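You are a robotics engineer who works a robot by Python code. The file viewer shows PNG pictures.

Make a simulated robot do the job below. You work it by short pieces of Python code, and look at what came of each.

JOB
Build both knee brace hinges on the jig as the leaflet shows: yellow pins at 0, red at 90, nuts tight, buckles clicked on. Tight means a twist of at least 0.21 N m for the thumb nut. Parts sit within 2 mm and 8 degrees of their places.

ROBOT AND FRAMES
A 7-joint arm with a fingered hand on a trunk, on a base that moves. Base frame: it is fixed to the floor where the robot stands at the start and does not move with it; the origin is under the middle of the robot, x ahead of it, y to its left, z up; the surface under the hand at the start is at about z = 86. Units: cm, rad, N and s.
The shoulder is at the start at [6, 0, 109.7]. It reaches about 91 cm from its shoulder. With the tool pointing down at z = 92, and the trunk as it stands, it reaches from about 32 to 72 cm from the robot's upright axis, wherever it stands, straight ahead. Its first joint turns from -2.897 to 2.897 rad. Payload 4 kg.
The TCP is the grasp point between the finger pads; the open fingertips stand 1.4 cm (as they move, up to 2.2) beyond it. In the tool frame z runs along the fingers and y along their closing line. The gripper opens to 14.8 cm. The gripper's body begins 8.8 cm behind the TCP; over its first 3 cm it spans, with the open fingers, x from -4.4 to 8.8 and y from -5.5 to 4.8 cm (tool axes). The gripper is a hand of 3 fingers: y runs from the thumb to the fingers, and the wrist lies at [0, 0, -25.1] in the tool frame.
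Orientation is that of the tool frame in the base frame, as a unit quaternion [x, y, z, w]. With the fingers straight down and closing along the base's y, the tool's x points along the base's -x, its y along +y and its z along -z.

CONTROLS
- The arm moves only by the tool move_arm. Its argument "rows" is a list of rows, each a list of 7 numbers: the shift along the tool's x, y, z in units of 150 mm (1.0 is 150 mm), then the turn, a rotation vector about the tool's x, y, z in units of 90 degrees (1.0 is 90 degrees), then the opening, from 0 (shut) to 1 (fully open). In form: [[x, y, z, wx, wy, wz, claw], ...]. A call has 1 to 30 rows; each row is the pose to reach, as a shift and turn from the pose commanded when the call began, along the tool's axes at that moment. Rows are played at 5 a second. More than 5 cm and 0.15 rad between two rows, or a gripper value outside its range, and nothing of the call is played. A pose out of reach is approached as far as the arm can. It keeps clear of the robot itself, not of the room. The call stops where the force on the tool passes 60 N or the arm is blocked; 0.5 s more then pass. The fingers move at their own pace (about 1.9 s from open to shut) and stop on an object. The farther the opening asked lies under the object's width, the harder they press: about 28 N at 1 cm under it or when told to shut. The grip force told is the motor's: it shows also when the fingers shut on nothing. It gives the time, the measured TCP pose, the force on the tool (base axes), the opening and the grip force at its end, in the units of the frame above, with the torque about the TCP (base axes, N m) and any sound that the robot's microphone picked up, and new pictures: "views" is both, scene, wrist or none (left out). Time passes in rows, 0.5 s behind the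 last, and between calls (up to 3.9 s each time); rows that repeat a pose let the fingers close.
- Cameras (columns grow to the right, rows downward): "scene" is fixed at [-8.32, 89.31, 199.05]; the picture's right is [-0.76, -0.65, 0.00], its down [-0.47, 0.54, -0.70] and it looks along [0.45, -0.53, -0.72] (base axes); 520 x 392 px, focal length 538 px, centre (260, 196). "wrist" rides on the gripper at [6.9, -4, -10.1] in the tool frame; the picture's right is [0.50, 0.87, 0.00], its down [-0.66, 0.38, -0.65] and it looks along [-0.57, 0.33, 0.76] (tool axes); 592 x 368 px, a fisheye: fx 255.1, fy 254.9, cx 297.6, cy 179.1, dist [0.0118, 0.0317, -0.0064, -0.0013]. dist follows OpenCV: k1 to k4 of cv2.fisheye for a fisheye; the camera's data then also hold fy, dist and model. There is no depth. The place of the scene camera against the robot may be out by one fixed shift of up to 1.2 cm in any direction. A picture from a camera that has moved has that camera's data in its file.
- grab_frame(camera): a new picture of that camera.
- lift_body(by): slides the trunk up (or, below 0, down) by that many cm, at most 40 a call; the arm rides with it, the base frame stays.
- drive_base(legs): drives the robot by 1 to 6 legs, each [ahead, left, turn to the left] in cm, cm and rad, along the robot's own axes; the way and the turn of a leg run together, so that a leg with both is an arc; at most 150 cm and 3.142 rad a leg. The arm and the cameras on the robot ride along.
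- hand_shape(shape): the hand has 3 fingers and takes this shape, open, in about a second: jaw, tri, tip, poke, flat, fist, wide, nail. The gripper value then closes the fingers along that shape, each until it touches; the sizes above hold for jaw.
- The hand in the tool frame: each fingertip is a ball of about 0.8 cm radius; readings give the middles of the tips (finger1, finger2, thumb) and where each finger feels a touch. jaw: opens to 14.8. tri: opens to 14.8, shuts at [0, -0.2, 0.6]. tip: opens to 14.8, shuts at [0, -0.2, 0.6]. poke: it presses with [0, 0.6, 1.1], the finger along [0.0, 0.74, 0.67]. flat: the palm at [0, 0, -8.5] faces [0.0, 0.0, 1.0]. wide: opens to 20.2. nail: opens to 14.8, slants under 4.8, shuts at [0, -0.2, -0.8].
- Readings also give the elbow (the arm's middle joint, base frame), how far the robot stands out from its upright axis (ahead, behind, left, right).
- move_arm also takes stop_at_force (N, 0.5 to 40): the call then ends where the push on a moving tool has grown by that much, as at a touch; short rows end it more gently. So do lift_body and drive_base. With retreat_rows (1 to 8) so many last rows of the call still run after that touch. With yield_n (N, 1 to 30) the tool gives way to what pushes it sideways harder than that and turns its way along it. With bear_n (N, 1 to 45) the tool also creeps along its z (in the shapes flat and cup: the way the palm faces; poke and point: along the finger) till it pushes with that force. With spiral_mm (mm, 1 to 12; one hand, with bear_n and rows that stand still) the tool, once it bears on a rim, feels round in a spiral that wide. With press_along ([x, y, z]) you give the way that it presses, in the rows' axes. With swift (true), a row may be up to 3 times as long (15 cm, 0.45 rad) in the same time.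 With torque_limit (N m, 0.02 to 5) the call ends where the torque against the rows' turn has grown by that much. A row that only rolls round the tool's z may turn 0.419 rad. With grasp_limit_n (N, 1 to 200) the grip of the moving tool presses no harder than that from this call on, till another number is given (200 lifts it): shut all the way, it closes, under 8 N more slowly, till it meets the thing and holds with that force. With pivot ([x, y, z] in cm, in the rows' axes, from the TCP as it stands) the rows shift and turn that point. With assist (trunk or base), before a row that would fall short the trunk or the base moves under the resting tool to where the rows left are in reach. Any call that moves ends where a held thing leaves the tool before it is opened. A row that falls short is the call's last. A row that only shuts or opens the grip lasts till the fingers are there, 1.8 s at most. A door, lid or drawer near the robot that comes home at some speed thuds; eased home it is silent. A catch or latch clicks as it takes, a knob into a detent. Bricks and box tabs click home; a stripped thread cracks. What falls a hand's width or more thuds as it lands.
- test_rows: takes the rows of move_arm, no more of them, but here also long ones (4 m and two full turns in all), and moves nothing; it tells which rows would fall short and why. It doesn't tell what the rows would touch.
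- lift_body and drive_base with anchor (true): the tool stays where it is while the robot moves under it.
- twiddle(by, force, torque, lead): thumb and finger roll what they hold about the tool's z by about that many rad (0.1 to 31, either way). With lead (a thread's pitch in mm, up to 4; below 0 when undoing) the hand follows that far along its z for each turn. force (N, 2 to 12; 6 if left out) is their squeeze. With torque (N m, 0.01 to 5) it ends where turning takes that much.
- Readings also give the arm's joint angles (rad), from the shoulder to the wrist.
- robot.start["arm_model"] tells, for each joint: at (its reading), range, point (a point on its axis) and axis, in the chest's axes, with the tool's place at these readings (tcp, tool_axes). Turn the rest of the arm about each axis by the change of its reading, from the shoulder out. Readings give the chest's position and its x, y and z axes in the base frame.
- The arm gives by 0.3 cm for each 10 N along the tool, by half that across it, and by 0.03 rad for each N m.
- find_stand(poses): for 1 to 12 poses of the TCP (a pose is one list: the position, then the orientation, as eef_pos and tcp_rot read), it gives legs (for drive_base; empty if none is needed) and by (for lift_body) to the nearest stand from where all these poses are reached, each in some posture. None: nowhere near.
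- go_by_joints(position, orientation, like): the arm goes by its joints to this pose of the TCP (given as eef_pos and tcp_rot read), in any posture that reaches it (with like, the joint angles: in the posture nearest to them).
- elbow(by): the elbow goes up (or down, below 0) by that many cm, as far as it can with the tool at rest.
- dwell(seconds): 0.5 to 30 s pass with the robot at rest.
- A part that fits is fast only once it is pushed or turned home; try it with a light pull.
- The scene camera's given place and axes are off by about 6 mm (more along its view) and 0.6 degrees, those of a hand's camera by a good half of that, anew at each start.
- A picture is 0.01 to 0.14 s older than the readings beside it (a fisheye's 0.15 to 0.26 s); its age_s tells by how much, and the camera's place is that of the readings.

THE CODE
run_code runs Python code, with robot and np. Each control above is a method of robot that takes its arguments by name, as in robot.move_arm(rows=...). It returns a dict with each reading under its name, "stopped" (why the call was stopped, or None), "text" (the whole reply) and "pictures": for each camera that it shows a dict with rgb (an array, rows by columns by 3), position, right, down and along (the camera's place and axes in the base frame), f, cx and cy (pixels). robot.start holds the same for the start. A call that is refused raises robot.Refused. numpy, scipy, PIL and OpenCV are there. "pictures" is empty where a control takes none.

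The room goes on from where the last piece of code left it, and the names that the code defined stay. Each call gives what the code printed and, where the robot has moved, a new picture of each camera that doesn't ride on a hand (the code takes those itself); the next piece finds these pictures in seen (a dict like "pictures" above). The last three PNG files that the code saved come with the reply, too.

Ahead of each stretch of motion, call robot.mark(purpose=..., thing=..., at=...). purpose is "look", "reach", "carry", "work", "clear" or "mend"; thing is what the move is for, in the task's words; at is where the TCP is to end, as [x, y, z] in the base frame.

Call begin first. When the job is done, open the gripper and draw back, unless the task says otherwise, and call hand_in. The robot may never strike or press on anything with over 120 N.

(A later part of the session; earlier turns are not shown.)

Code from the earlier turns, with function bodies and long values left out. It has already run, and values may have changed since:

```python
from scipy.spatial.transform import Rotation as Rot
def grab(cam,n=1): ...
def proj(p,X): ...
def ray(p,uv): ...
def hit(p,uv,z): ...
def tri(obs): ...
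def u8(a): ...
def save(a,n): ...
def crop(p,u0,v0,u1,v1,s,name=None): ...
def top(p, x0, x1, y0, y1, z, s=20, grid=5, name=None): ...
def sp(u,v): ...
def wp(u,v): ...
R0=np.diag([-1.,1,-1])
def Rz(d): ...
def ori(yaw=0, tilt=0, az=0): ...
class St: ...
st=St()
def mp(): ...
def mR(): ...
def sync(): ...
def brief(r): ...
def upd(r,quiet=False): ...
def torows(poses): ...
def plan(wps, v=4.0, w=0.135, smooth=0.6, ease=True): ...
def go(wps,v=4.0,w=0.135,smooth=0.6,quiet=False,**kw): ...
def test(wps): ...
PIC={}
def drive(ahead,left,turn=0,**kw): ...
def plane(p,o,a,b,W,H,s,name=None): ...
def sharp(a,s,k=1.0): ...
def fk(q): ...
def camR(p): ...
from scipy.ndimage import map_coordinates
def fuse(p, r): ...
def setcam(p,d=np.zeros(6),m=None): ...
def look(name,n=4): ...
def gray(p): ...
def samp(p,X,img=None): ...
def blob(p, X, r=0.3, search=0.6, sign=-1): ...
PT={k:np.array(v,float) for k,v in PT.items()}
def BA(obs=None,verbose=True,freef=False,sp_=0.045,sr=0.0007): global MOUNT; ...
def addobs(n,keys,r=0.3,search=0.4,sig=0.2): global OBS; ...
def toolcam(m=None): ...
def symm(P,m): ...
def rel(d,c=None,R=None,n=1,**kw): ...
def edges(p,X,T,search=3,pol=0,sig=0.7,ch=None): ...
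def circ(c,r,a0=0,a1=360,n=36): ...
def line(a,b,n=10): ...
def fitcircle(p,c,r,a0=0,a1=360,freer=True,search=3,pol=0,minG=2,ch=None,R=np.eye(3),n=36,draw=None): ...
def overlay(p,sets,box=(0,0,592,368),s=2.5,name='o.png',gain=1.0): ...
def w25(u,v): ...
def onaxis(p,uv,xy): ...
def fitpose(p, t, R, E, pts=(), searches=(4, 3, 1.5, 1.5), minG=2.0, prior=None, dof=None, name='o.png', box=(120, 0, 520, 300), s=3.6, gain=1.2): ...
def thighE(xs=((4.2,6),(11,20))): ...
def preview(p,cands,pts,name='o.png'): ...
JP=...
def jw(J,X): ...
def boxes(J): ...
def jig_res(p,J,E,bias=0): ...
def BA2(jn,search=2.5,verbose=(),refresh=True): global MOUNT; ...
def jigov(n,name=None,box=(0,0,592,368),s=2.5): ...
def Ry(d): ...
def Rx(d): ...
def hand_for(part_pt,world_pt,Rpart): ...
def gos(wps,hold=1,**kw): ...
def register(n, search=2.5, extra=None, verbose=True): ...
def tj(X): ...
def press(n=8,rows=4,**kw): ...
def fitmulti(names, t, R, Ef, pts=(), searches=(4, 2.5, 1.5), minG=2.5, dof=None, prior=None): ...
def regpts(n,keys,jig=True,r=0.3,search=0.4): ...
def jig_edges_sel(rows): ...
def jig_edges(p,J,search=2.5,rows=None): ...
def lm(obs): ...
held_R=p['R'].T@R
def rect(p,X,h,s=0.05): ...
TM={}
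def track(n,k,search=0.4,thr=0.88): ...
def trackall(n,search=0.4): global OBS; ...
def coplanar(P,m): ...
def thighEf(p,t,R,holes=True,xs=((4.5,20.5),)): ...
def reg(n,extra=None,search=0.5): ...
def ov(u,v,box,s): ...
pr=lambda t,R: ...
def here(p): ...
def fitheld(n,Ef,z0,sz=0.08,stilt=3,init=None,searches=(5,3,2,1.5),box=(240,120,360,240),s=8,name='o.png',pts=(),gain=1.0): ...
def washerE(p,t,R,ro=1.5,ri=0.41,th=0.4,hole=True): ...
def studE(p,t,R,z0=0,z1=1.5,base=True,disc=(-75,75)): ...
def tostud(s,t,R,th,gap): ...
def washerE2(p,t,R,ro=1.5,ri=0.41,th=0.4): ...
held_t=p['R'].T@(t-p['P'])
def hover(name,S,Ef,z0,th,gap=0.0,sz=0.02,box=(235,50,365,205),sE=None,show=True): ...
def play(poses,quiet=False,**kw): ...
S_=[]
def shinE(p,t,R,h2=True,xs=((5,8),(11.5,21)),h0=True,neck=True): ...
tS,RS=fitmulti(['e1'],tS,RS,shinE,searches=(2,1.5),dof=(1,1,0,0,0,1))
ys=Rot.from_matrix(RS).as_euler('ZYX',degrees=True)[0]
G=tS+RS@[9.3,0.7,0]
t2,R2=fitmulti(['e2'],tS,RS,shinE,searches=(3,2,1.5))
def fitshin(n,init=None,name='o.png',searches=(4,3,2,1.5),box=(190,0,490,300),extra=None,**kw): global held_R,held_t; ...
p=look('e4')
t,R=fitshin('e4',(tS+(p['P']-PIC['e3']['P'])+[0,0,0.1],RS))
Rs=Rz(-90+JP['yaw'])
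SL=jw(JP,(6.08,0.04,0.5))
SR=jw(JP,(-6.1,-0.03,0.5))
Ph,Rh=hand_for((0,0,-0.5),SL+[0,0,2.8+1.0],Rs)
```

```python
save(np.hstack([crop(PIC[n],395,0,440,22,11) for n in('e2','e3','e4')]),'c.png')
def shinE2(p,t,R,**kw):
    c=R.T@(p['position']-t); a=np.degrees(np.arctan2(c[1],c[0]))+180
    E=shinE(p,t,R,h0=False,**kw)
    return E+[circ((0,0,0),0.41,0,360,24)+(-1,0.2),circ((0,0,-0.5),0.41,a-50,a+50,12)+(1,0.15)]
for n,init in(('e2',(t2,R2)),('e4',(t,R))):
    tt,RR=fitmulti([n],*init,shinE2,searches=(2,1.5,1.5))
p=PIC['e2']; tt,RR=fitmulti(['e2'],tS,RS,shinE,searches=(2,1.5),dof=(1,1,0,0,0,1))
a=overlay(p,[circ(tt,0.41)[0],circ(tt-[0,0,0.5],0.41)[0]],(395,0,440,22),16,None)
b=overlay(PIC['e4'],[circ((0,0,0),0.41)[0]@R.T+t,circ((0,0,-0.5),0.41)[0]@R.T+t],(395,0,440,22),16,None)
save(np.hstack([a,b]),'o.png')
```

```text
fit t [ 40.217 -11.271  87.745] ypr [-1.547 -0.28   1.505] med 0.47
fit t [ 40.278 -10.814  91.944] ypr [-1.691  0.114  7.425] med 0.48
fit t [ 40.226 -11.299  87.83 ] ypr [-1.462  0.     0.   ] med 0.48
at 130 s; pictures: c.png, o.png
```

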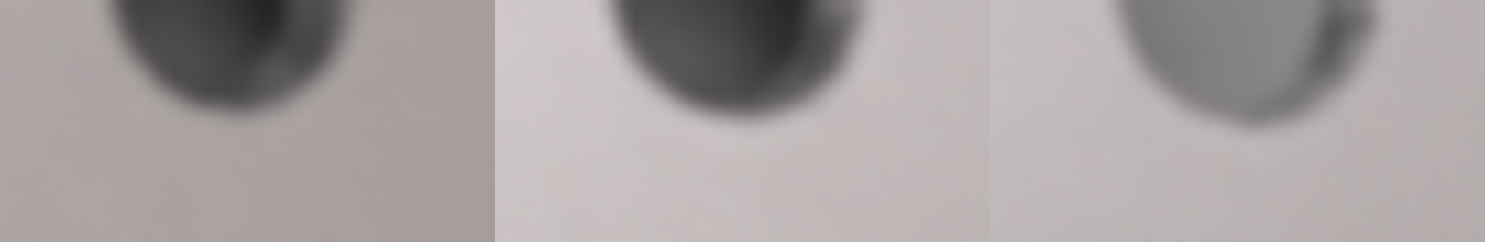

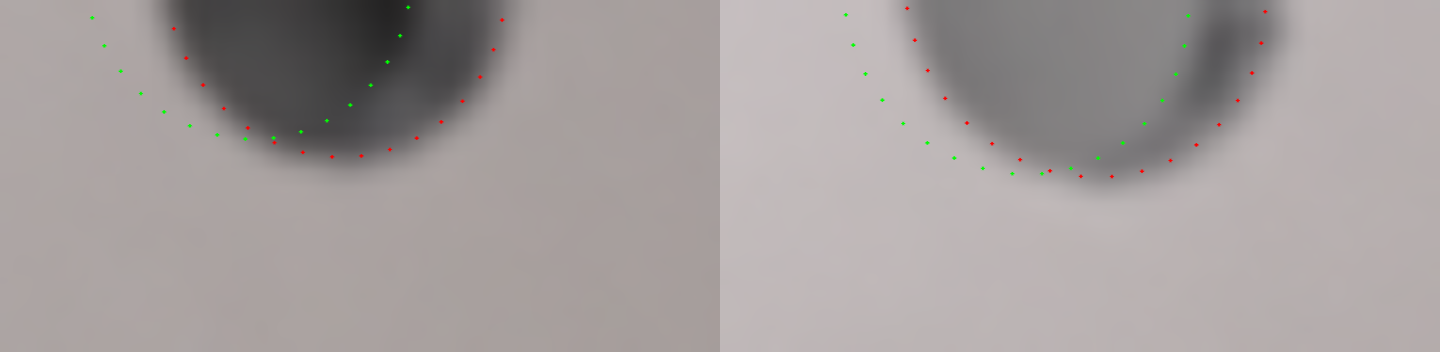

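```python
def shinE(p,t,R,h2=True,xs=((5,8),(11.5,21)),h0=True,neck=True):
    X,T=circ((0,0,-0.02),2.0,28,332,48)
    E=[(X,T,0,0.3)]
    if h0: E.append(circ((0,0,0),0.43,0,360,20)+(-1,0.25))
    if h2: E.append(circ((19.5,0,0),0.27,0,360,8)+(-1,0.3))
    for s in(1,-1):
        if neck: E.append(line((2.3,0.69*s,-0.02),(4.2,0.69*s,-0.02),6)+(0,0.45))
        for a,b in xs: E.append(line((a,1.27*s,-0.1),(b,1.27*s,-0.1),int(1.5*(b-a)+2))+(0,0.8))
    return E
_=fitmulti(['e2'],tt,RR,shinE,searches=(2,1.5))
p=PIC['e4']; t,R=fitshin('e4',(t,R),name=None)
roll=Rot.from_matrix(R).as_euler('ZYX',degrees=True)[2]
held_R=held_R@Rx(4.8-roll)
Ph,Rh=hand_for((0,0,-0.5),SL+[0,0,2.8+0.7],Rs); print(Ph,Rot.from_matrix(Rh@R0.T).as_euler('ZYX',degrees=True))
st.p=p['P'].copy()
robot.mark(purpose='carry',thing='shin bar to the LEFT row',at=list(Ph))
gos([((51,0,94),ori(-20),None),(Ph+[-0.5,-4,2],Rz(4)@Rh,None),(Ph+[0,0,0.8],Rh,None,1.5),(Ph,Rh,None,0.5)],v=3.4,hold=1)
p=look('e5'); ROWS=[7]; reg('e5'); crop(p,0,0,592,368,2.5,'w.png')
t,R=fitshin('e5')
for X in[(0,0,-0.5),(19.5,0,-0.5)]: print(X,tj(t+R@X))
```

```text
fit t [ 40.214 -11.303  87.809] ypr [-1.403 -0.09   1.126] med 0.28
fit t [ 40.282 -10.868  92.067] ypr [-1.485  0.483  5.87 ] med 0.31
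grip pt in tool [-0.059 -0.754 -1.316] eye [ 9.241 -0.727 -1.385]
[53.984 35.969 92.043] [-91.179  -0.407  -5.026]
clock: 134.3 | eef_pos: [54.09, 36.01, 92.05] | tcp_rot: [0.714, 0.699, -0.031, -0.028] | wrist_force: [-0.9, 0.3, -0.1] | wrist_torque: [0.02, 0.0, 0.03] | grip_width: 2.55 | gripper_force: 12.6 | fingertips: [[1.02, 0.98, -1.09], [-1.26, 1.07, -1.25], [0.01, -2.58, -0.78]] | touch: [[1.11, 0.46, -1.12], [-1.21, 0.51, -1.05], [0.07, -2.13, -0.84]] | joint angles: [-0.452, 0.74, -0.11, 1.431, 0.117, 1.058, 0.328] | joints allow a turn about the tool's z of: [3.142, -4.014] | robot x, y, heading: [0.02, 16.03, 0.001]
reg e5 24 [-0.057  0.041  0.084] [-0.123  0.172 -0.074] sd [0.05  0.054 0.062] med 0.17 cmd-act [-0.028 -0.123 -0.117]
{}
fit t [53.585 45.372 93.561] ypr [-91.379   0.418   3.811] med 0.42
grip pt in tool [-0.038 -0.762 -1.273] eye [ 9.262 -0.745 -1.395]
(0, 0, -0.5) [6.124 0.186 4.142]
(19.5, 0, -0.5) [  6.124 -19.313   4.   ]
at 134 s; pictures: scene, w.png, o.png
```

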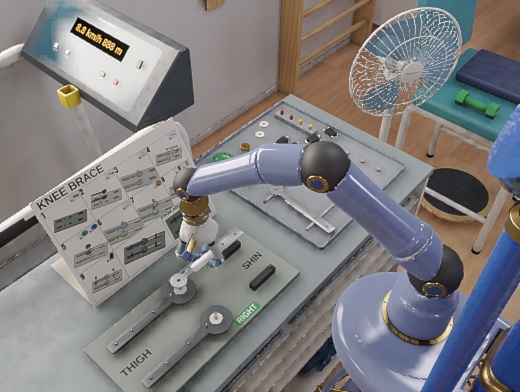

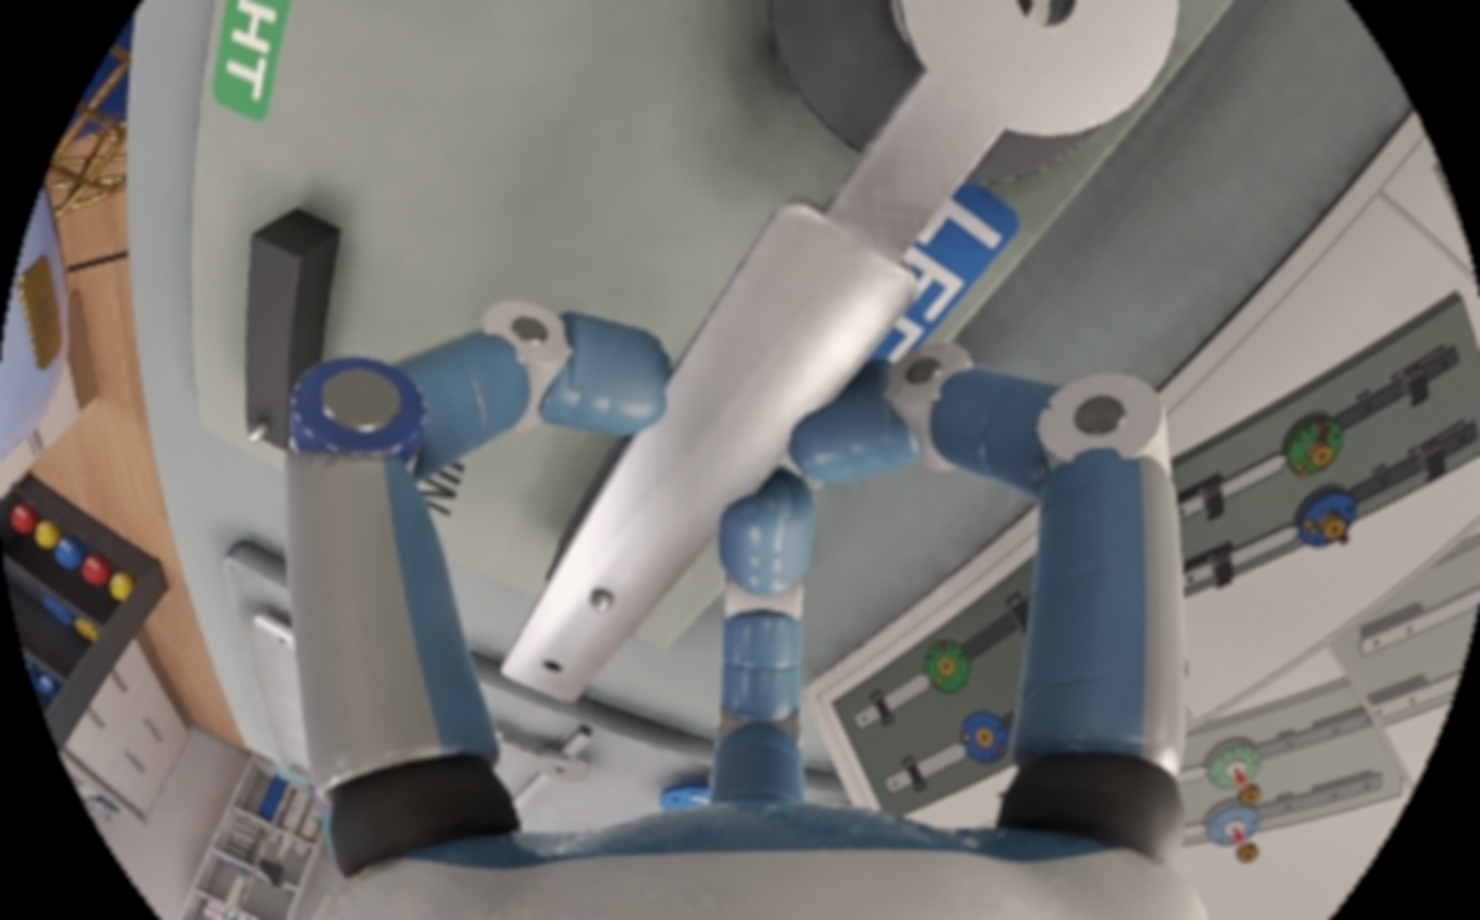

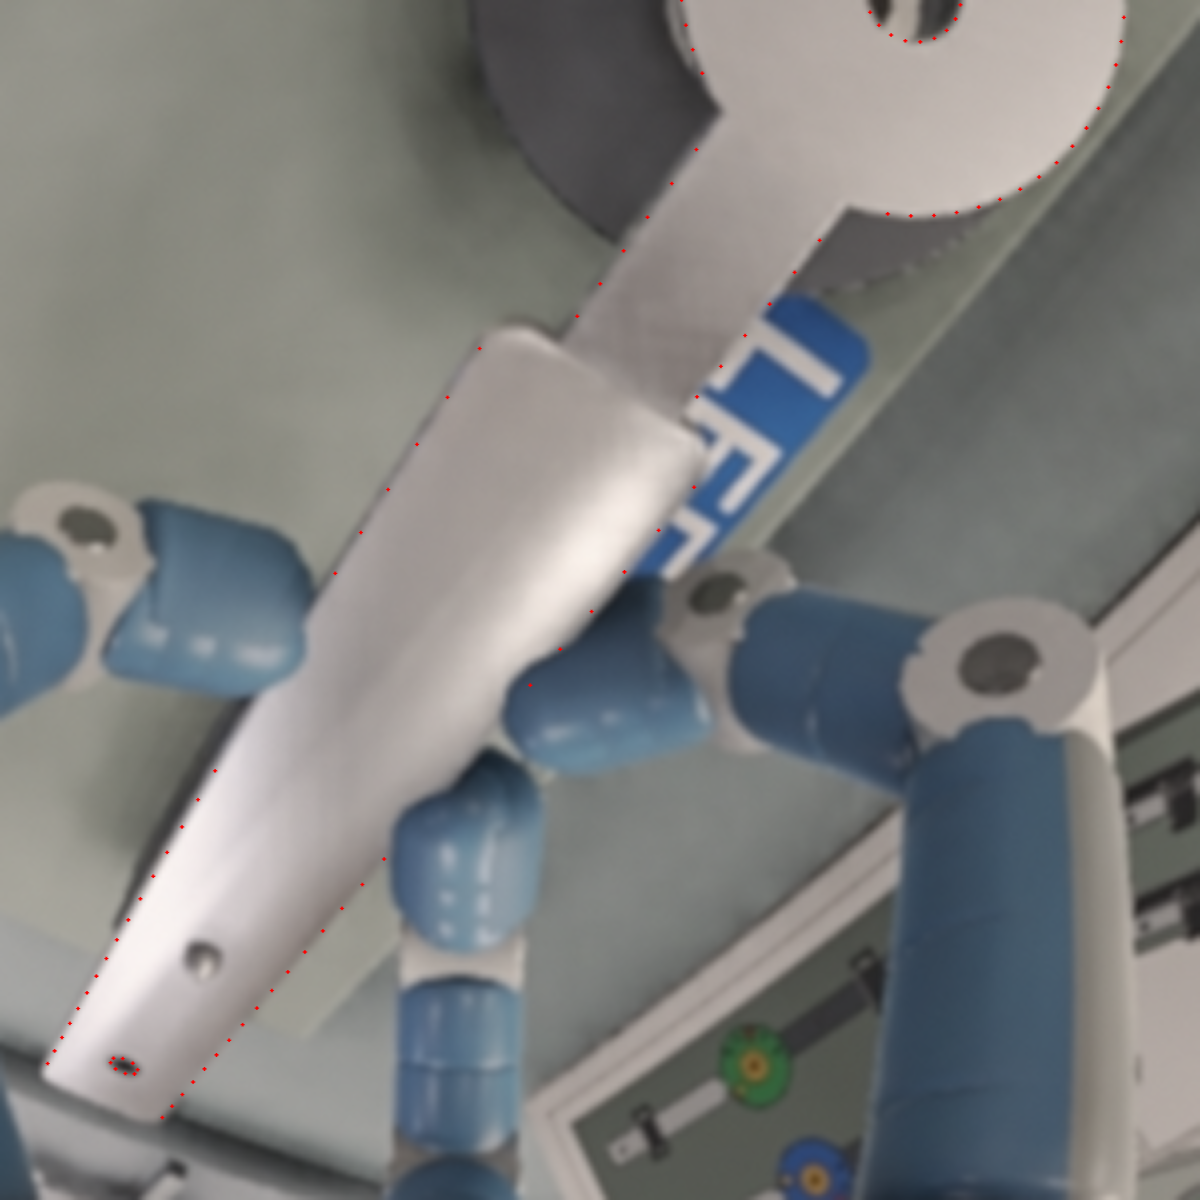

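```python
ZP=PT['jH'][2]
def addtm(k,ref,x,y,h):
    PT[k]=np.array([x,y,ZP]); TM[k]=(ref,proj(PIC[ref],PT[k]),h)
for i,y in enumerate((41.0,39.6,38.2,36.8,35.3)):
    addtm('jl%d'%i,'C',57.3,y,0.7); addtm('jm%d'%i,'C',56.35,y,0.7)
for i,y in enumerate((41.7,40.3,38.9,37.4,35.9)): addtm('jr%d'%i,'a7',37.75,y,0.85)
for i,y in enumerate((23.9,25.2,26.9,28.5)): addtm('js%d'%i,'C',47.05,y,0.85)
def discobs(p,S,search=2.5,a0=25,a1=335,n=60):
    c=p['position']-S; X,T=circ((0,0,0),3.82,a0+90,a1+90,n); X[:,2]=np.where(((c-X)[:,:2]*X[:,:2]).sum(1)>0,-0.46,-0.02); X=X+S
    uv,nn,w=edges(p,X,T,search,-1); cen=proj(p,S)
    sg=np.sign(((uv-cen)*nn).sum(1))[:,None]
    col=lambda q:np.stack([map_coordinates(p['rgb'][...,i],[q[:,1],q[:,0]],order=1,mode='nearest') for i in range(3)],1)
    ci=col(uv-2*sg*nn);co=col(uv+2.5*sg*nn)
    ok=(w>3)&(co[:,1]>=co[:,2]+3)&(co[:,1]>co[:,0]-2)&(ci[:,2]-ci[:,0]<12)&(ci.mean(1)<135)
    return X[ok],uv[ok],nn[ok]
def discres(D): return lambda p:np.concatenate([((proj(p,X)-uv)*nn).sum(1)/0.6 for X,uv,nn in D])
def reg2(n,discs=None,search=0.5):
    p=PIC[n]; D=[discobs(p,S) for S in(discs or (SL,SR))]; D=[d for d in D if len(d[0])]
    reg(n,discres(D) if D else None,search); print('disc pts',[len(d[0]) for d in D],np.median(np.abs(discres(D)(p))) if D else None); return D
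D=reg2('e5'); p=PIC['e5']
t,R=fitshin('e5',name=None)
for X in[(0,0,-0.5),(19.5,0,-0.5)]: print(X,tj(t+R@X))
_=overlay(p,[circ(SL+[0,0,2.8],0.35)[0],circ(SL+[0,0,0.4],1.5)[0],np.vstack([d[1] for d in D]),circ((0,0,-0.5),0.43)[0]@R.T+t],(300,0,480,90),8)
```

```text
reg e5 24 [-0.031  0.068  0.111] [-0.239  0.463  0.122] sd [0.017 0.014 0.026] med 0.26 cmd-act [-0.054 -0.149 -0.144]
{'jl0': 1.92, 'jr4': 0.54}
disc pts [12] 0.8558043150658645
fit t [53.61  45.399 93.588] ypr [-91.367   0.412   3.793] med 0.42
grip pt in tool [-0.038 -0.762 -1.273] eye [ 9.262 -0.745 -1.395]
(0, 0, -0.5) [6.148 0.214 4.168]
(19.5, 0, -0.5) [  6.152 -19.286   4.028]
at 134 s; pictures: o.png
```

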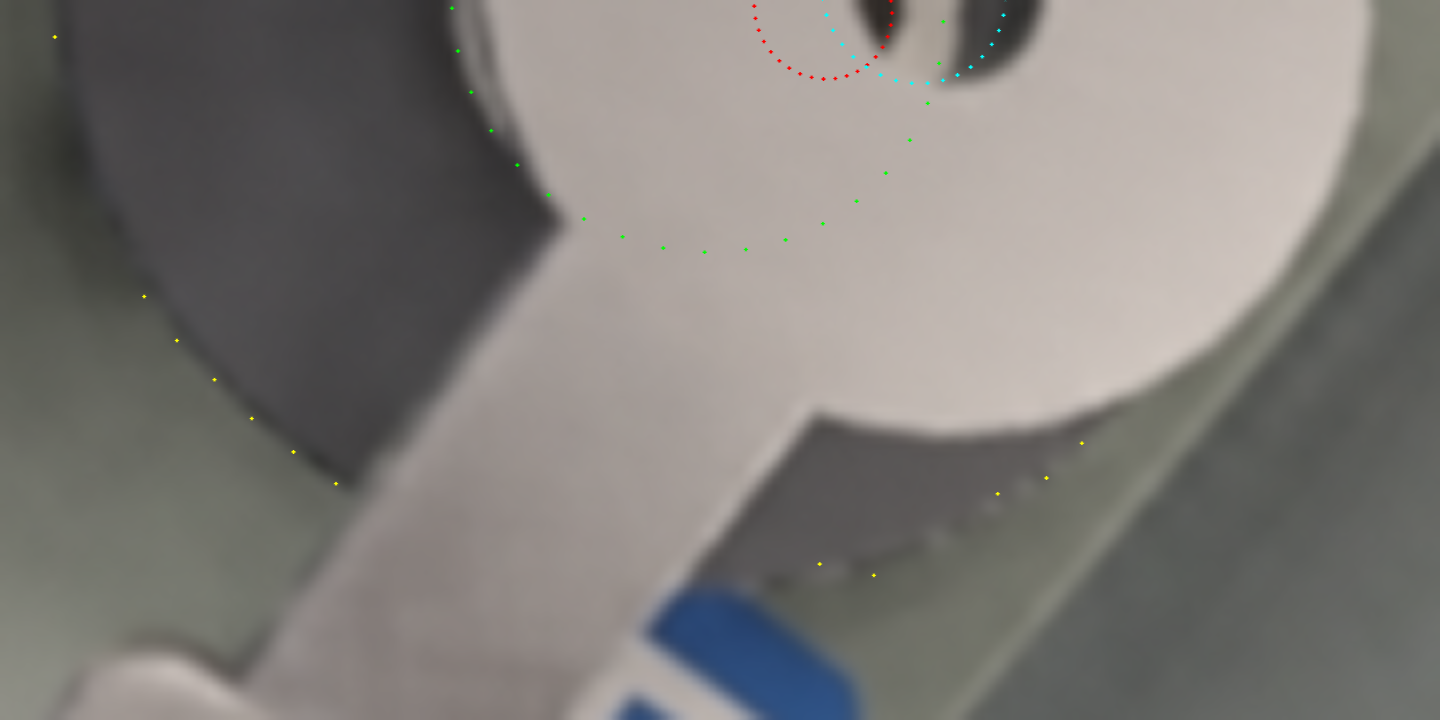

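```python
def shinmove(p,t,R,S,side,gap,droll=0):
    e=t+R@[0,0,-0.5]; f=t+R@[19.5,0,-0.5]; pin=jw(JP,(6*side,-19.5,0))
    a=np.degrees(np.arctan2(*(pin-S)[1::-1])-np.arctan2(*(f-e)[1::-1])); dR=Rz(a)@Rot.from_rotvec(R[:,0]*np.radians(droll)).as_matrix()
    Pn=S+[0,0,2.8+gap]+dR@(p['P']-e); print('yaw corr',round(a,2),'eye err',S+[0,0,2.8]-e)
    return st.p+Pn-p['P'],dR@st.R
Pn,Rn=shinmove(p,t,R,SL,1,0.22,-2)
play([((st.p+Pn)/2,Rn,0),(Pn,Rn,0),(Pn,Rn,0)],stop_at_force=3)
p=look('e6'); D=reg2('e6'); t,R=fitshin('e6',name=None,searches=(2.5,2,1.5))
for X in[(0,0,-0.5),(19.5,0,-0.5)]: print(X,tj(t+R@X))
_=overlay(p,[circ(SL+[0,0,2.8],0.35)[0],circ(SL+[0,0,0.4],1.5)[0],circ(SL,3.82,n=80)[0],circ((0,0,-0.5),0.43)[0]@R.T+t],(300,0,480,90),8)
```

```text
yaw corr -0.24 eye err [-0.072 -0.172 -0.868]
clock: 135.3 | eef_pos: [53.96, 35.77, 91.36] | tcp_rot: [0.715, 0.696, -0.044, -0.04] | wrist_force: [-0.4, -0.9, -1.2] | wrist_torque: [0.01, -0.01, -0.03] | grip_width: 2.55 | gripper_force: 12.8 | fingertips: [[1.03, 0.96, -1.17], [-1.26, 1.07, -1.25], [0.01, -2.58, -0.78]] | touch: [[1.13, 0.44, -1.09], [-1.13, 0.52, -1.1], [-0.03, -2.06, -0.88]] | joint angles: [-0.44, 0.766, -0.105, 1.408, 0.126, 1.084, 0.323] | joints allow a turn about the tool's z of: [3.142, -4.014] | robot x, y, heading: [0.02, 16.03, 0.001]
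reg e6 24 [-0.091 -0.073  0.013] [-0.474  0.254 -0.251] sd [0.012 0.014 0.016] med 0.53 cmd-act [-0.023  0.023  0.005]
{'jL': 0.42, 'jl0': 1.0, 'jm0': 0.5, 'jl1': 0.41, 'jr4': 0.27}
disc pts [17] 1.7689901748671752
fit t [53.536 45.046 92.802] ypr [-91.708   0.447   1.885] med 0.23
grip pt in tool [-0.049 -0.761 -1.28 ] eye [ 9.25  -0.755 -1.42 ]
(0, 0, -0.5) [ 6.066 -0.141  3.382]
(19.5, 0, -0.5) [  5.954 -19.64    3.23 ]
at 135 s; pictures: scene, o.png
```

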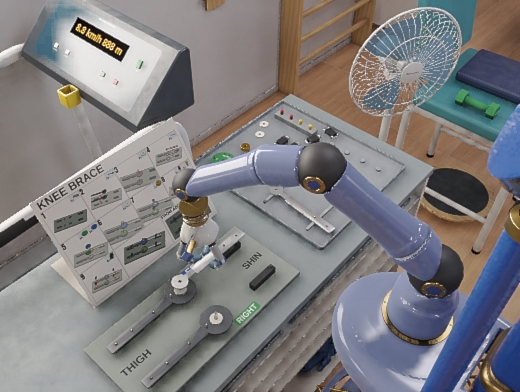

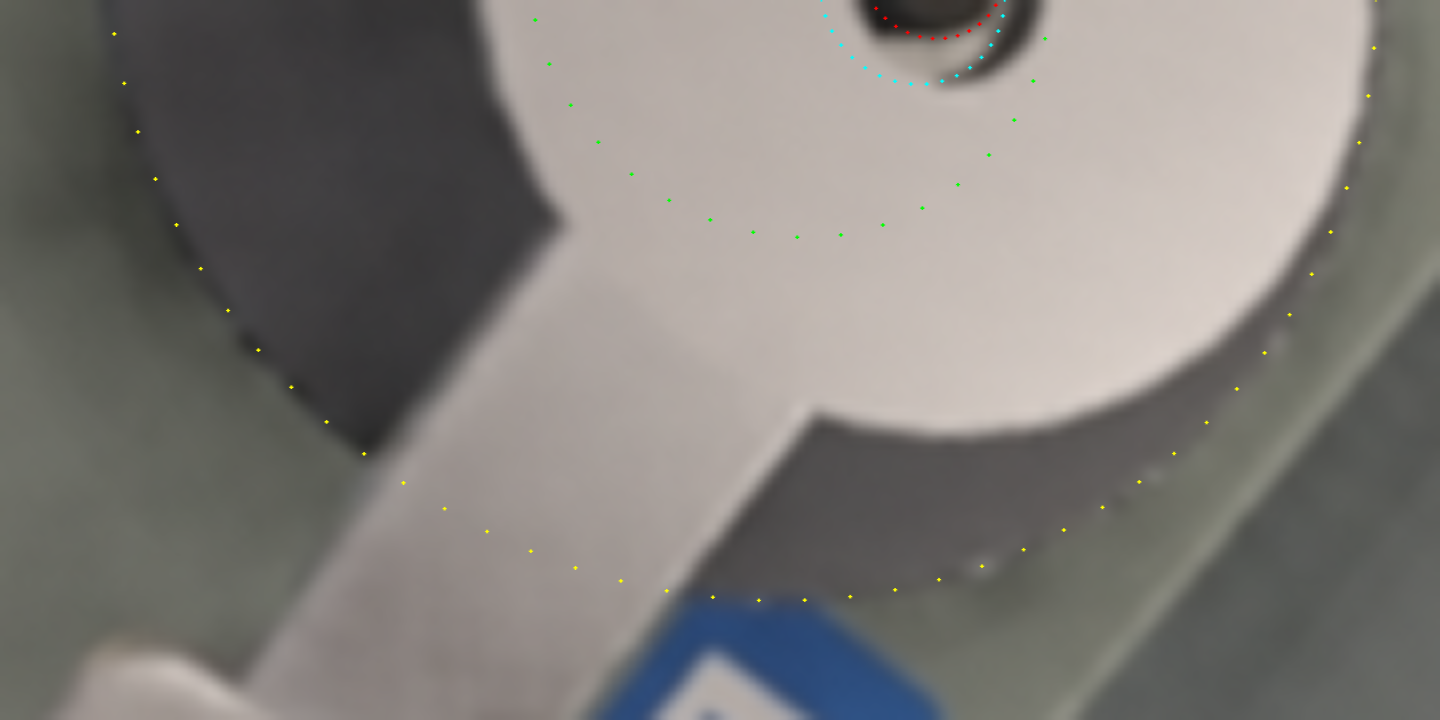

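```python
Pn,Rn=shinmove(p,t,R,SL,1,0.12,0)
play([(Pn,Rn,0),(Pn,Rn,0)],stop_at_force=3)
p=look('e7'); D=reg2('e7'); t,R=fitshin('e7',name=None,searches=(2.5,2,1.5))
for X in[(0,0,-0.5),(19.5,0,-0.5)]: print(X,tj(t+R@X))
overlay(p,[circ(SL+[0,0,2.8],0.35)[0],circ(SL+[0,0,0.4],1.5)[0],circ(SL,3.82,n=80)[0],circ((0,0,-0.5),0.43)[0]@R.T+t],(300,0,480,90),8)
e=SL-(t+R@[0,0,-0.5])
if np.hypot(*e[:2])<0.09:
    P=st.p+e*[0.7,0.7,0]
    robot.mark(purpose='carry',thing='shin bar onto the LEFT stud and pin',at=list(P-[0,0,2.5]))
    play([(P-[0,0,z],st.R,0) for z in(0.15,0.35,0.6,0.9,1.2,1.5)],stop_at_force=3)
    p=look('e8'); D=reg2('e8'); t,R=fitshin('e8',name='o2.png',h0=False)
    for X in[(0,0,-0.5),(19.5,0,-0.5)]: print(X,tj(t+R@X))
```

```text
yaw corr 0.1 eye err [ 0.018  0.181 -0.082]
clock: 135.9 | eef_pos: [53.89, 36.0, 91.34] | tcp_rot: [0.715, 0.696, -0.044, -0.04] | wrist_force: [0.1, 0.5, -0.1] | wrist_torque: [0.03, -0.03, -0.01] | grip_width: 2.55 | gripper_force: 12.8 | fingertips: [[1.03, 0.96, -1.17], [-1.26, 1.07, -1.25], [0.01, -2.58, -0.78]] | touch: [[1.04, 0.46, -1.11], [-1.2, 0.5, -1.14], [0.01, -2.12, -0.82]] | joint angles: [-0.443, 0.768, -0.105, 1.405, 0.124, 1.086, 0.326] | joints allow a turn about the tool's z of: [3.142, -4.014] | robot x, y, heading: [0.02, 16.03, 0.001]
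reg e7 23 [-0.028 -0.086 -0.031] [-0.608  0.312 -0.633] sd [0.013 0.014 0.018] med 0.61 cmd-act [-0.025  0.051  0.068]
{'jL': 0.61, 'jl0': 0.94, 'jm0': 0.62, 'jl1': 0.58, 'jr4': 0.33}
disc pts [14] 1.562591409148741
fit t [53.56  45.199 92.793] ypr [-91.657   0.417   1.215] med 0.31
grip pt in tool [-0.051 -0.767 -1.3  ] eye [ 9.248 -0.766 -1.448]
(0, 0, -0.5) [6.081 0.013 3.373]
(19.5, 0, -0.5) [  5.986 -19.486   3.231]
clock: 137.5 | eef_pos: [54.05, 36.13, 89.93] | tcp_rot: [0.715, 0.696, -0.044, -0.04] | wrist_force: [0.0, -0.7, -1.4] | wrist_torque: [0.0, -0.02, 0.04] | grip_width: 2.55 | gripper_force: 12.8 | fingertips: [[1.03, 0.96, -1.17], [-1.26, 1.07, -1.25], [0.01, -2.58, -0.78]] | touch: [[1.18, 0.46, -1.07], [-1.22, 0.53, -1.03], [0.08, -2.08, -0.82]] | joint angles: [-0.443, 0.791, -0.101, 1.412, 0.127, 1.056, 0.325] | joints allow a turn about the tool's z of: [3.142, -4.014] | robot x, y, heading: [0.02, 16.03, 0.001]
reg e8 24 [-0.149 -0.108  0.096] [ 0.113  0.337 -0.749] sd [0.012 0.011 0.015] med 0.27 cmd-act [ 0.017  0.006 -0.087]
{'jL': 0.37, 'jRT': 0.15, 'jl0': 0.86, 'jm0': 0.2, 'jl1': 0.28, 'jr4': 0.06}
disc pts [12] 1.36032062639068
fit t [53.535 45.256 91.517] ypr [-91.806   0.754   1.709] med 0.27
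grip pt in tool [-0.055 -0.778 -1.312] eye [ 9.243 -0.763 -1.502]
(0, 0, -0.5) [6.058 0.071 2.096]
(19.5, 0, -0.5) [  5.912 -19.426   1.84 ]
at 138 s; pictures: scene, o.png, o2.png
```

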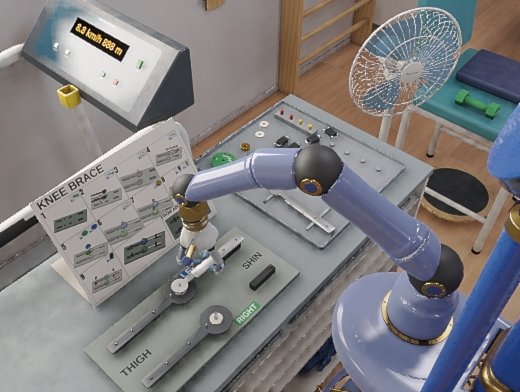

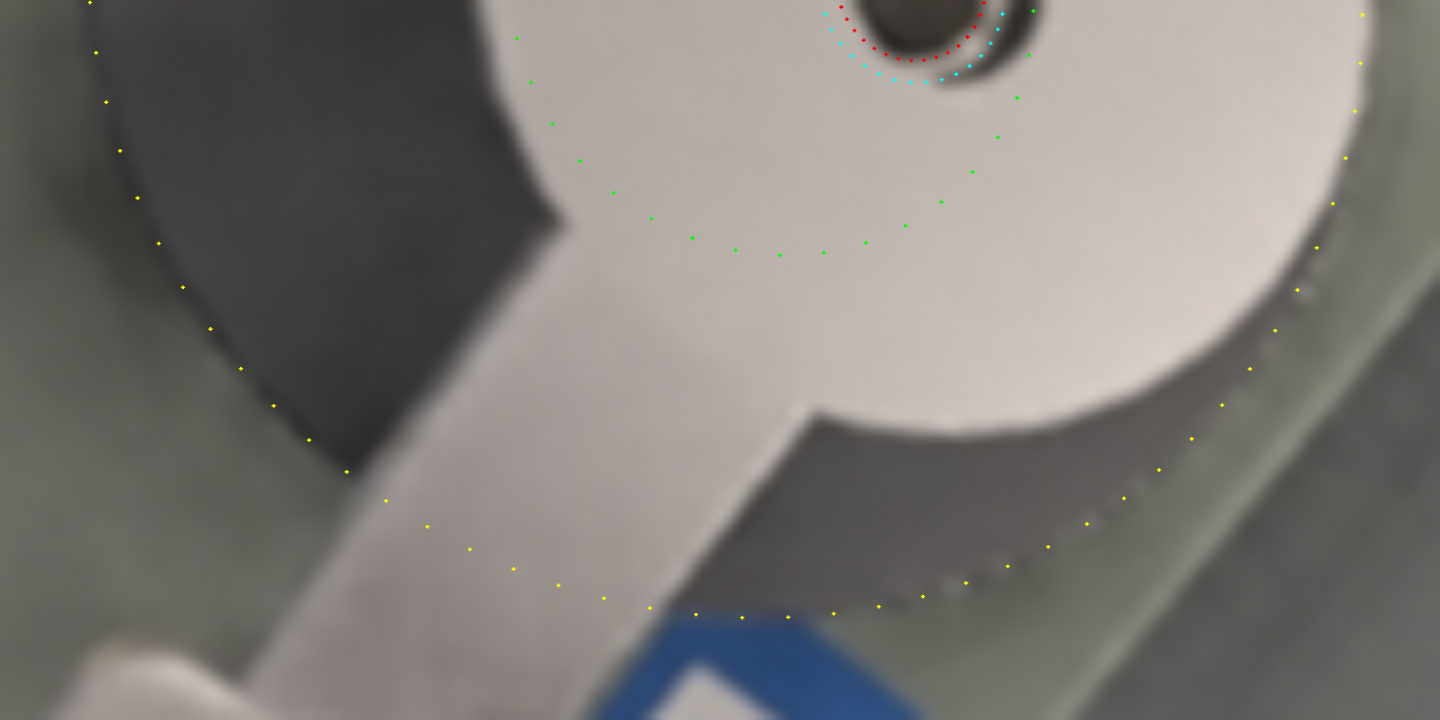

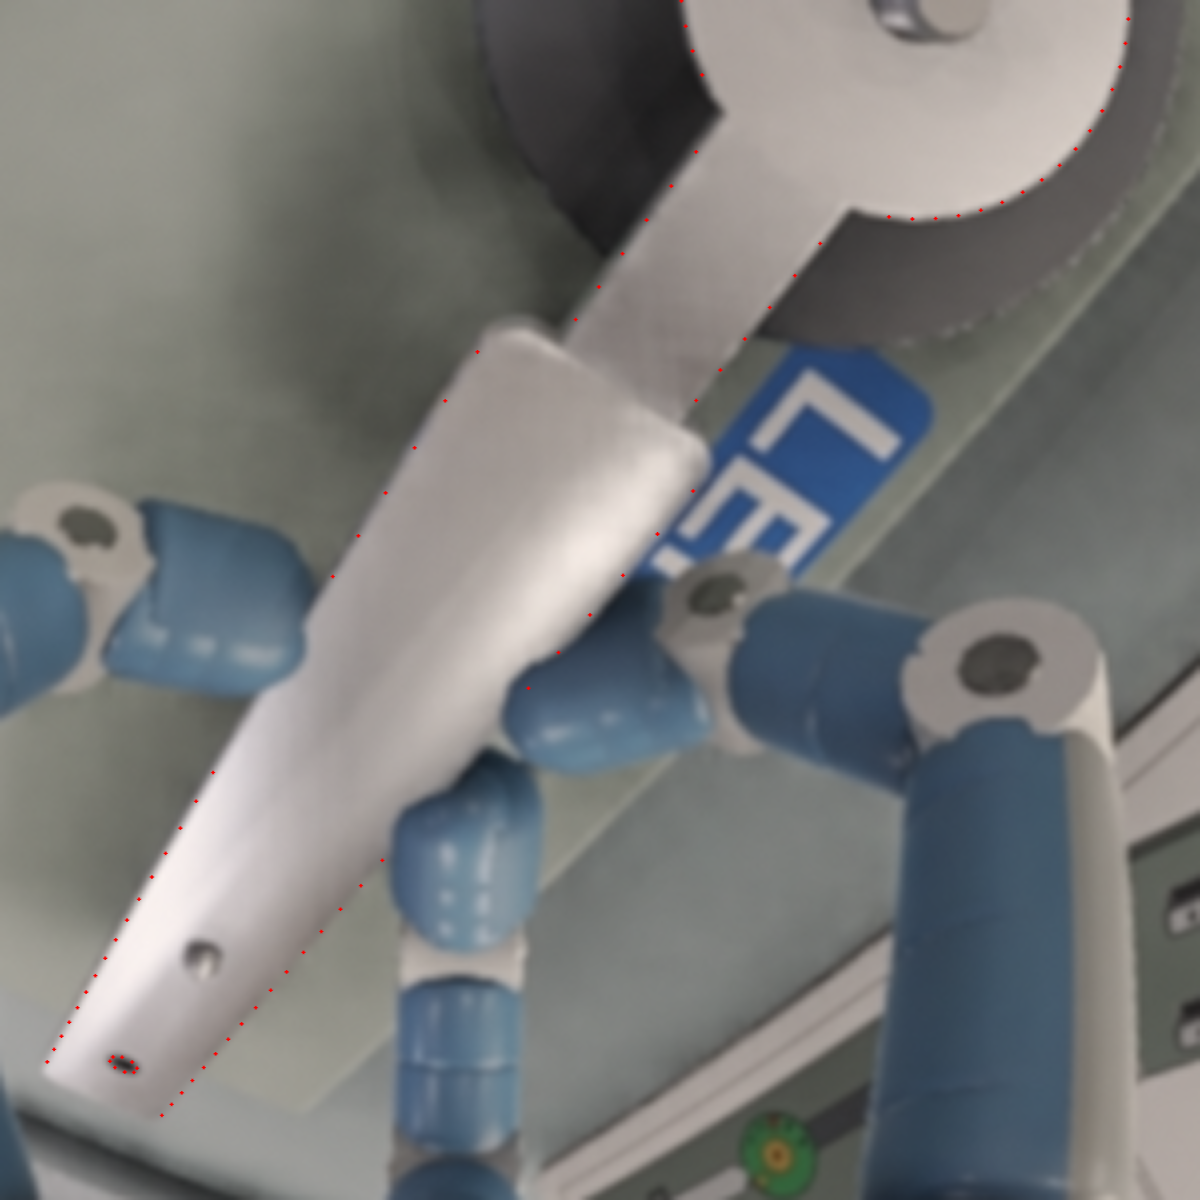

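```python
e=t+R@[0,0,-0.5]; dR=Rz(0.2); P=e+dR@(st.p-e); Rn=dR@st.R
play([(P-[0,0,z],Rn,0) for z in(0.1,0.3,0.55,0.8,1.05,1.25,1.4)],stop_at_force=3)
p=look('e9'); D=reg2('e9'); t,R=fitshin('e9',name='o2.png',h0=False,h2=False)
for X in[(0,0,-0.5),(19.5,0,-0.5)]: print(X,tj(t+R@X))
```

```text
clock: 139.3 | eef_pos: [54.09, 35.93, 89.09] | tcp_rot: [0.715, 0.696, -0.044, -0.04] | wrist_force: [0.0, -0.3, -0.8] | wrist_torque: [-0.02, 0.0, -0.01] | grip_width: 2.56 | gripper_force: 13.0 | fingertips: [[1.02, 0.94, -1.19], [-1.07, 0.97, -1.18], [0.01, -2.58, -0.78]] | touch: [[1.0, 0.5, -1.1], [-1.11, 0.45, -1.05], [0.01, -2.09, -0.94]] | joint angles: [-0.44, 0.806, -0.099, 1.415, 0.127, 1.038, 0.323] | joints allow a turn about the tool's z of: [3.142, -4.014] | robot x, y, heading: [0.02, 16.03, 0.001] | stopped in row 7: the force on the tool changed by as much as was asked; the commanded pose now lies on the row's line, as far along as the tool got
reg e9 29 [-0.092 -0.039 -0.034] [ 0.181 -0.232 -0.355] sd [0.01  0.009 0.014] med 0.18 cmd-act [-0.021  0.04   0.136]
{'jL': 0.07, 'jl0': 1.3, 'jm0': 0.14, 'jl1': 0.38, 'jm1': 0.5, 'jr4': 0.04}
disc pts [5] 1.587081418697469
fit t [53.547 45.227 90.487] ypr [-91.73   -0.568   0.018] med 0.34
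grip pt in tool [-0.055 -0.848 -1.536] eye [ 9.245 -0.816 -1.515]
(0, 0, -0.5) [6.057 0.032 1.067]
(19.5, 0, -0.5) [  5.937 -19.467   1.26 ]
at 139 s; pictures: scene, o2.png
```

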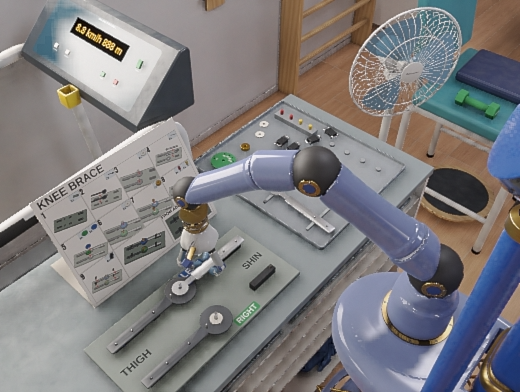

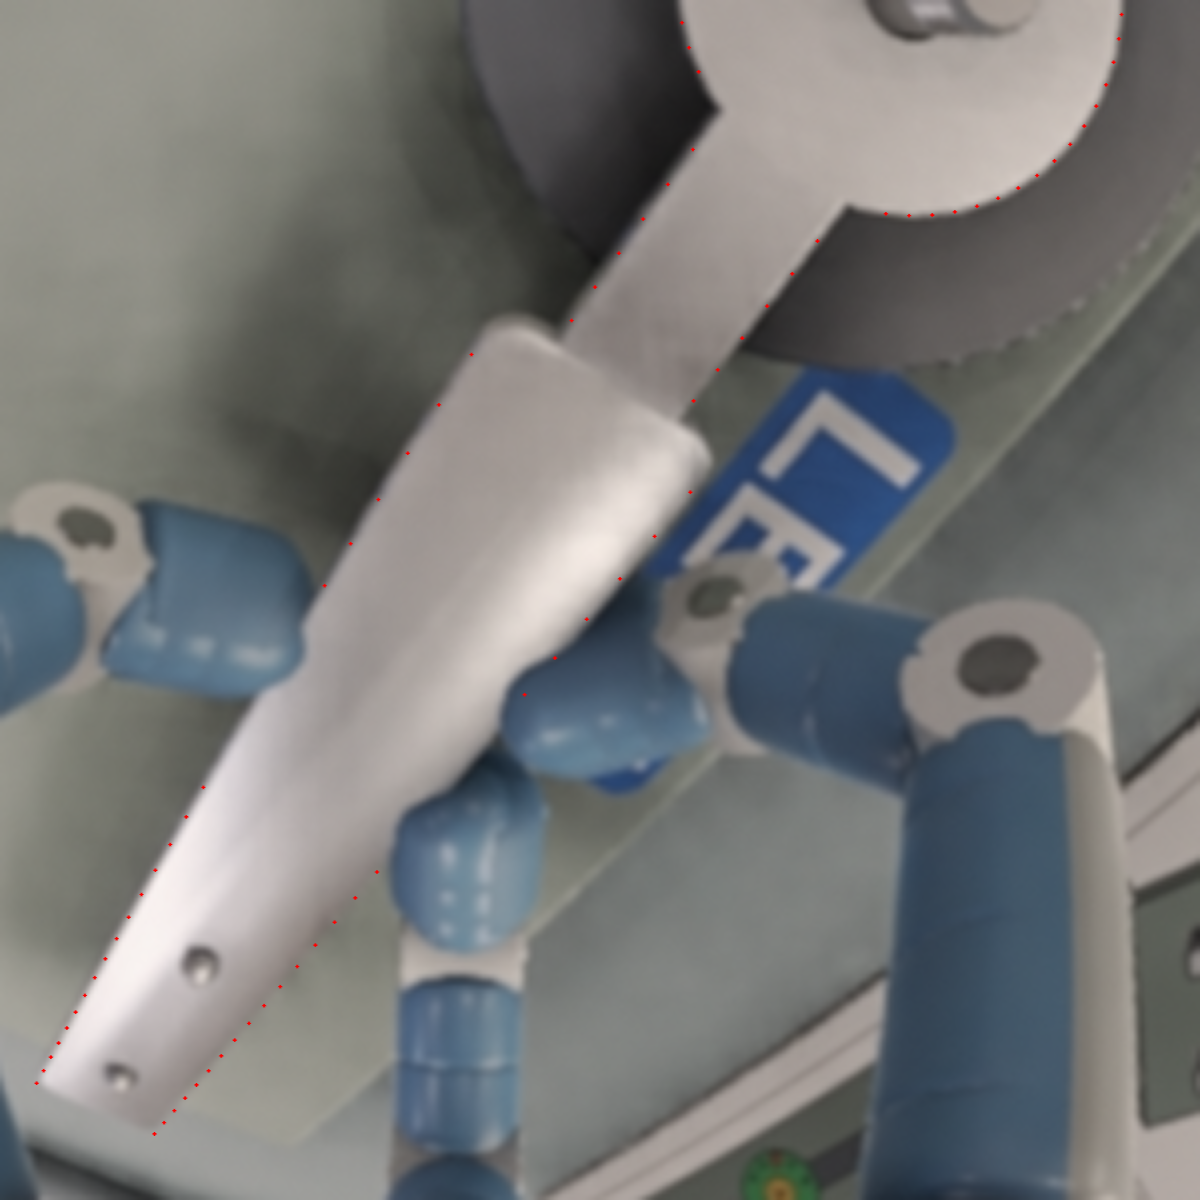

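```python
robot.mark(purpose='clear',thing='shin bar',at=list(st.p+[0,0,4]))
play([(st.p,st.R,0.31)]*3)
a,b=PT['sA0'],PT['sA2']; u=(b-a)*[1,1,0]; u/=np.linalg.norm(u); ya=np.degrees(np.arctan2(u[1],u[0])); psi=ya-360
G=a+9.3*u+Rz(psi)@[0,0.7,0]
gos([(st.p-1.5*st.R[:,2],None,None,0.9),(st.p+[-1,-2,4.5],ori(-100),None,2)],hold=0)
p=look('e10'); reg2('e10'); crop(p,0,0,592,368,2.5,'w1.png')
robot.mark(purpose='reach',thing='second shin bar',at=[G[0],G[1],86.68])
gos([((G[0],G[1]+2,93),ori(psi+4),None),((G[0],G[1],90.2),ori(psi),None,1.5)],hold=2)
p=look('f1'); ROWS=[]; regpts('f1','sA2',r=0.3)
tS,RS=fitmulti(['f1'],a*[1,1,0]+[0,0,87.83],Rz(ya),shinE,searches=(3,2,1.5),dof=(1,1,0,0,0,1))
_=overlay(p,[np.vstack([e[0]@RS.T+tS for e in shinE(p,tS,RS)])],name='o2.png')
```

```text
clock: 140.5 | eef_pos: [54.11, 35.94, 89.06] | tcp_rot: [0.715, 0.696, -0.044, -0.04] | wrist_force: [0.0, 0.1, -0.2] | mean force: [-0.24, -0.06, -0.32] | wrist_torque: [-0.01, 0.0, -0.01] | grip_width: 4.82 | gripper_force: 0.0 | fingertips: [[2.75, 1.54, -0.85], [-2.68, 1.59, -0.78], [0.04, -3.13, -0.84]] | joint angles: [-0.44, 0.808, -0.099, 1.414, 0.127, 1.038, 0.323] | joints allow a turn about the tool's z of: [3.142, -4.014] | robot x, y, heading: [0.02, 16.03, 0.001]
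clock: 142.0 | eef_pos: [53.01, 34.15, 93.48] | tcp_rot: [0.767, 0.641, 0.0, -0.001] | wrist_force: [0.3, -0.3, 0.3] | wrist_torque: [0.02, 0.0, -0.03] | grip_width: 4.78 | gripper_force: 0.0 | fingertips: [[2.7, 1.56, -0.81], [-2.68, 1.59, -0.78], [0.04, -3.13, -0.84]] | joint angles: [-0.485, 0.62, -0.162, 1.606, 0.119, 0.927, 0.459] | joints allow a turn about the tool's z of: [3.142, -4.189] | robot x, y, heading: [0.02, 16.03, 0.001]
reg e10 16 [ 0.018  0.103 -0.227] [ 0.404  0.179 11.633] sd [0.011 0.009 0.015] med 0.49 cmd-act [-0.067 -0.259  0.377]
{'jN': 0.33, 'jHI': 0.16, 'jL': 0.26, 'jFT': 0.27, 'jEF': 0.18, 'jRT': 0.38, 'jl0': 1.08, 'jm0': 0.27, 'jl1': 0.1, 'jm1': 0.24, 'jl2': 0.15, 'jm2': 0.21, 'jl3': 0.34, 'jm3': 0.68, 'jl4': 0.72, 'jm4': 0.5, 'jr4': 0.36, 'js0': 0.28, 'js1': 0.1}
disc pts [2] 1.270090541313087
clock: 145.5 | eef_pos: [49.16, 2.25, 90.16] | tcp_rot: [0.999, -0.052, 0.002, 0.002] | wrist_force: [0.1, 0.6, 0.0] | mean force: [0.19, -0.4, -0.13] | wrist_torque: [-0.01, 0.02, -0.02] | grip_width: 4.78 | gripper_force: 0.0 | fingertips: [[2.7, 1.56, -0.81], [-2.68, 1.59, -0.78], [0.04, -3.13, -0.84]] | joint angles: [-0.101, 0.607, -0.527, 1.854, 0.415, 0.785, 1.03] | joints allow a turn about the tool's z of: [2.443, -5.236] | robot x, y, heading: [0.02, 16.03, 0.001]
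reg f1 0 [-0.011  0.152  0.008] [ 0.027  0.021 -0.097] sd [0.059 0.029 0.047] med 0.11 cmd-act [ 0.079 -0.057 -0.001]
{'sA2': 0.08}
fit t [58.571  2.081 87.83 ] ypr [174.32   0.     0.  ] med 0.64
at 146 s; pictures: scene, w1.png, o2.png
```

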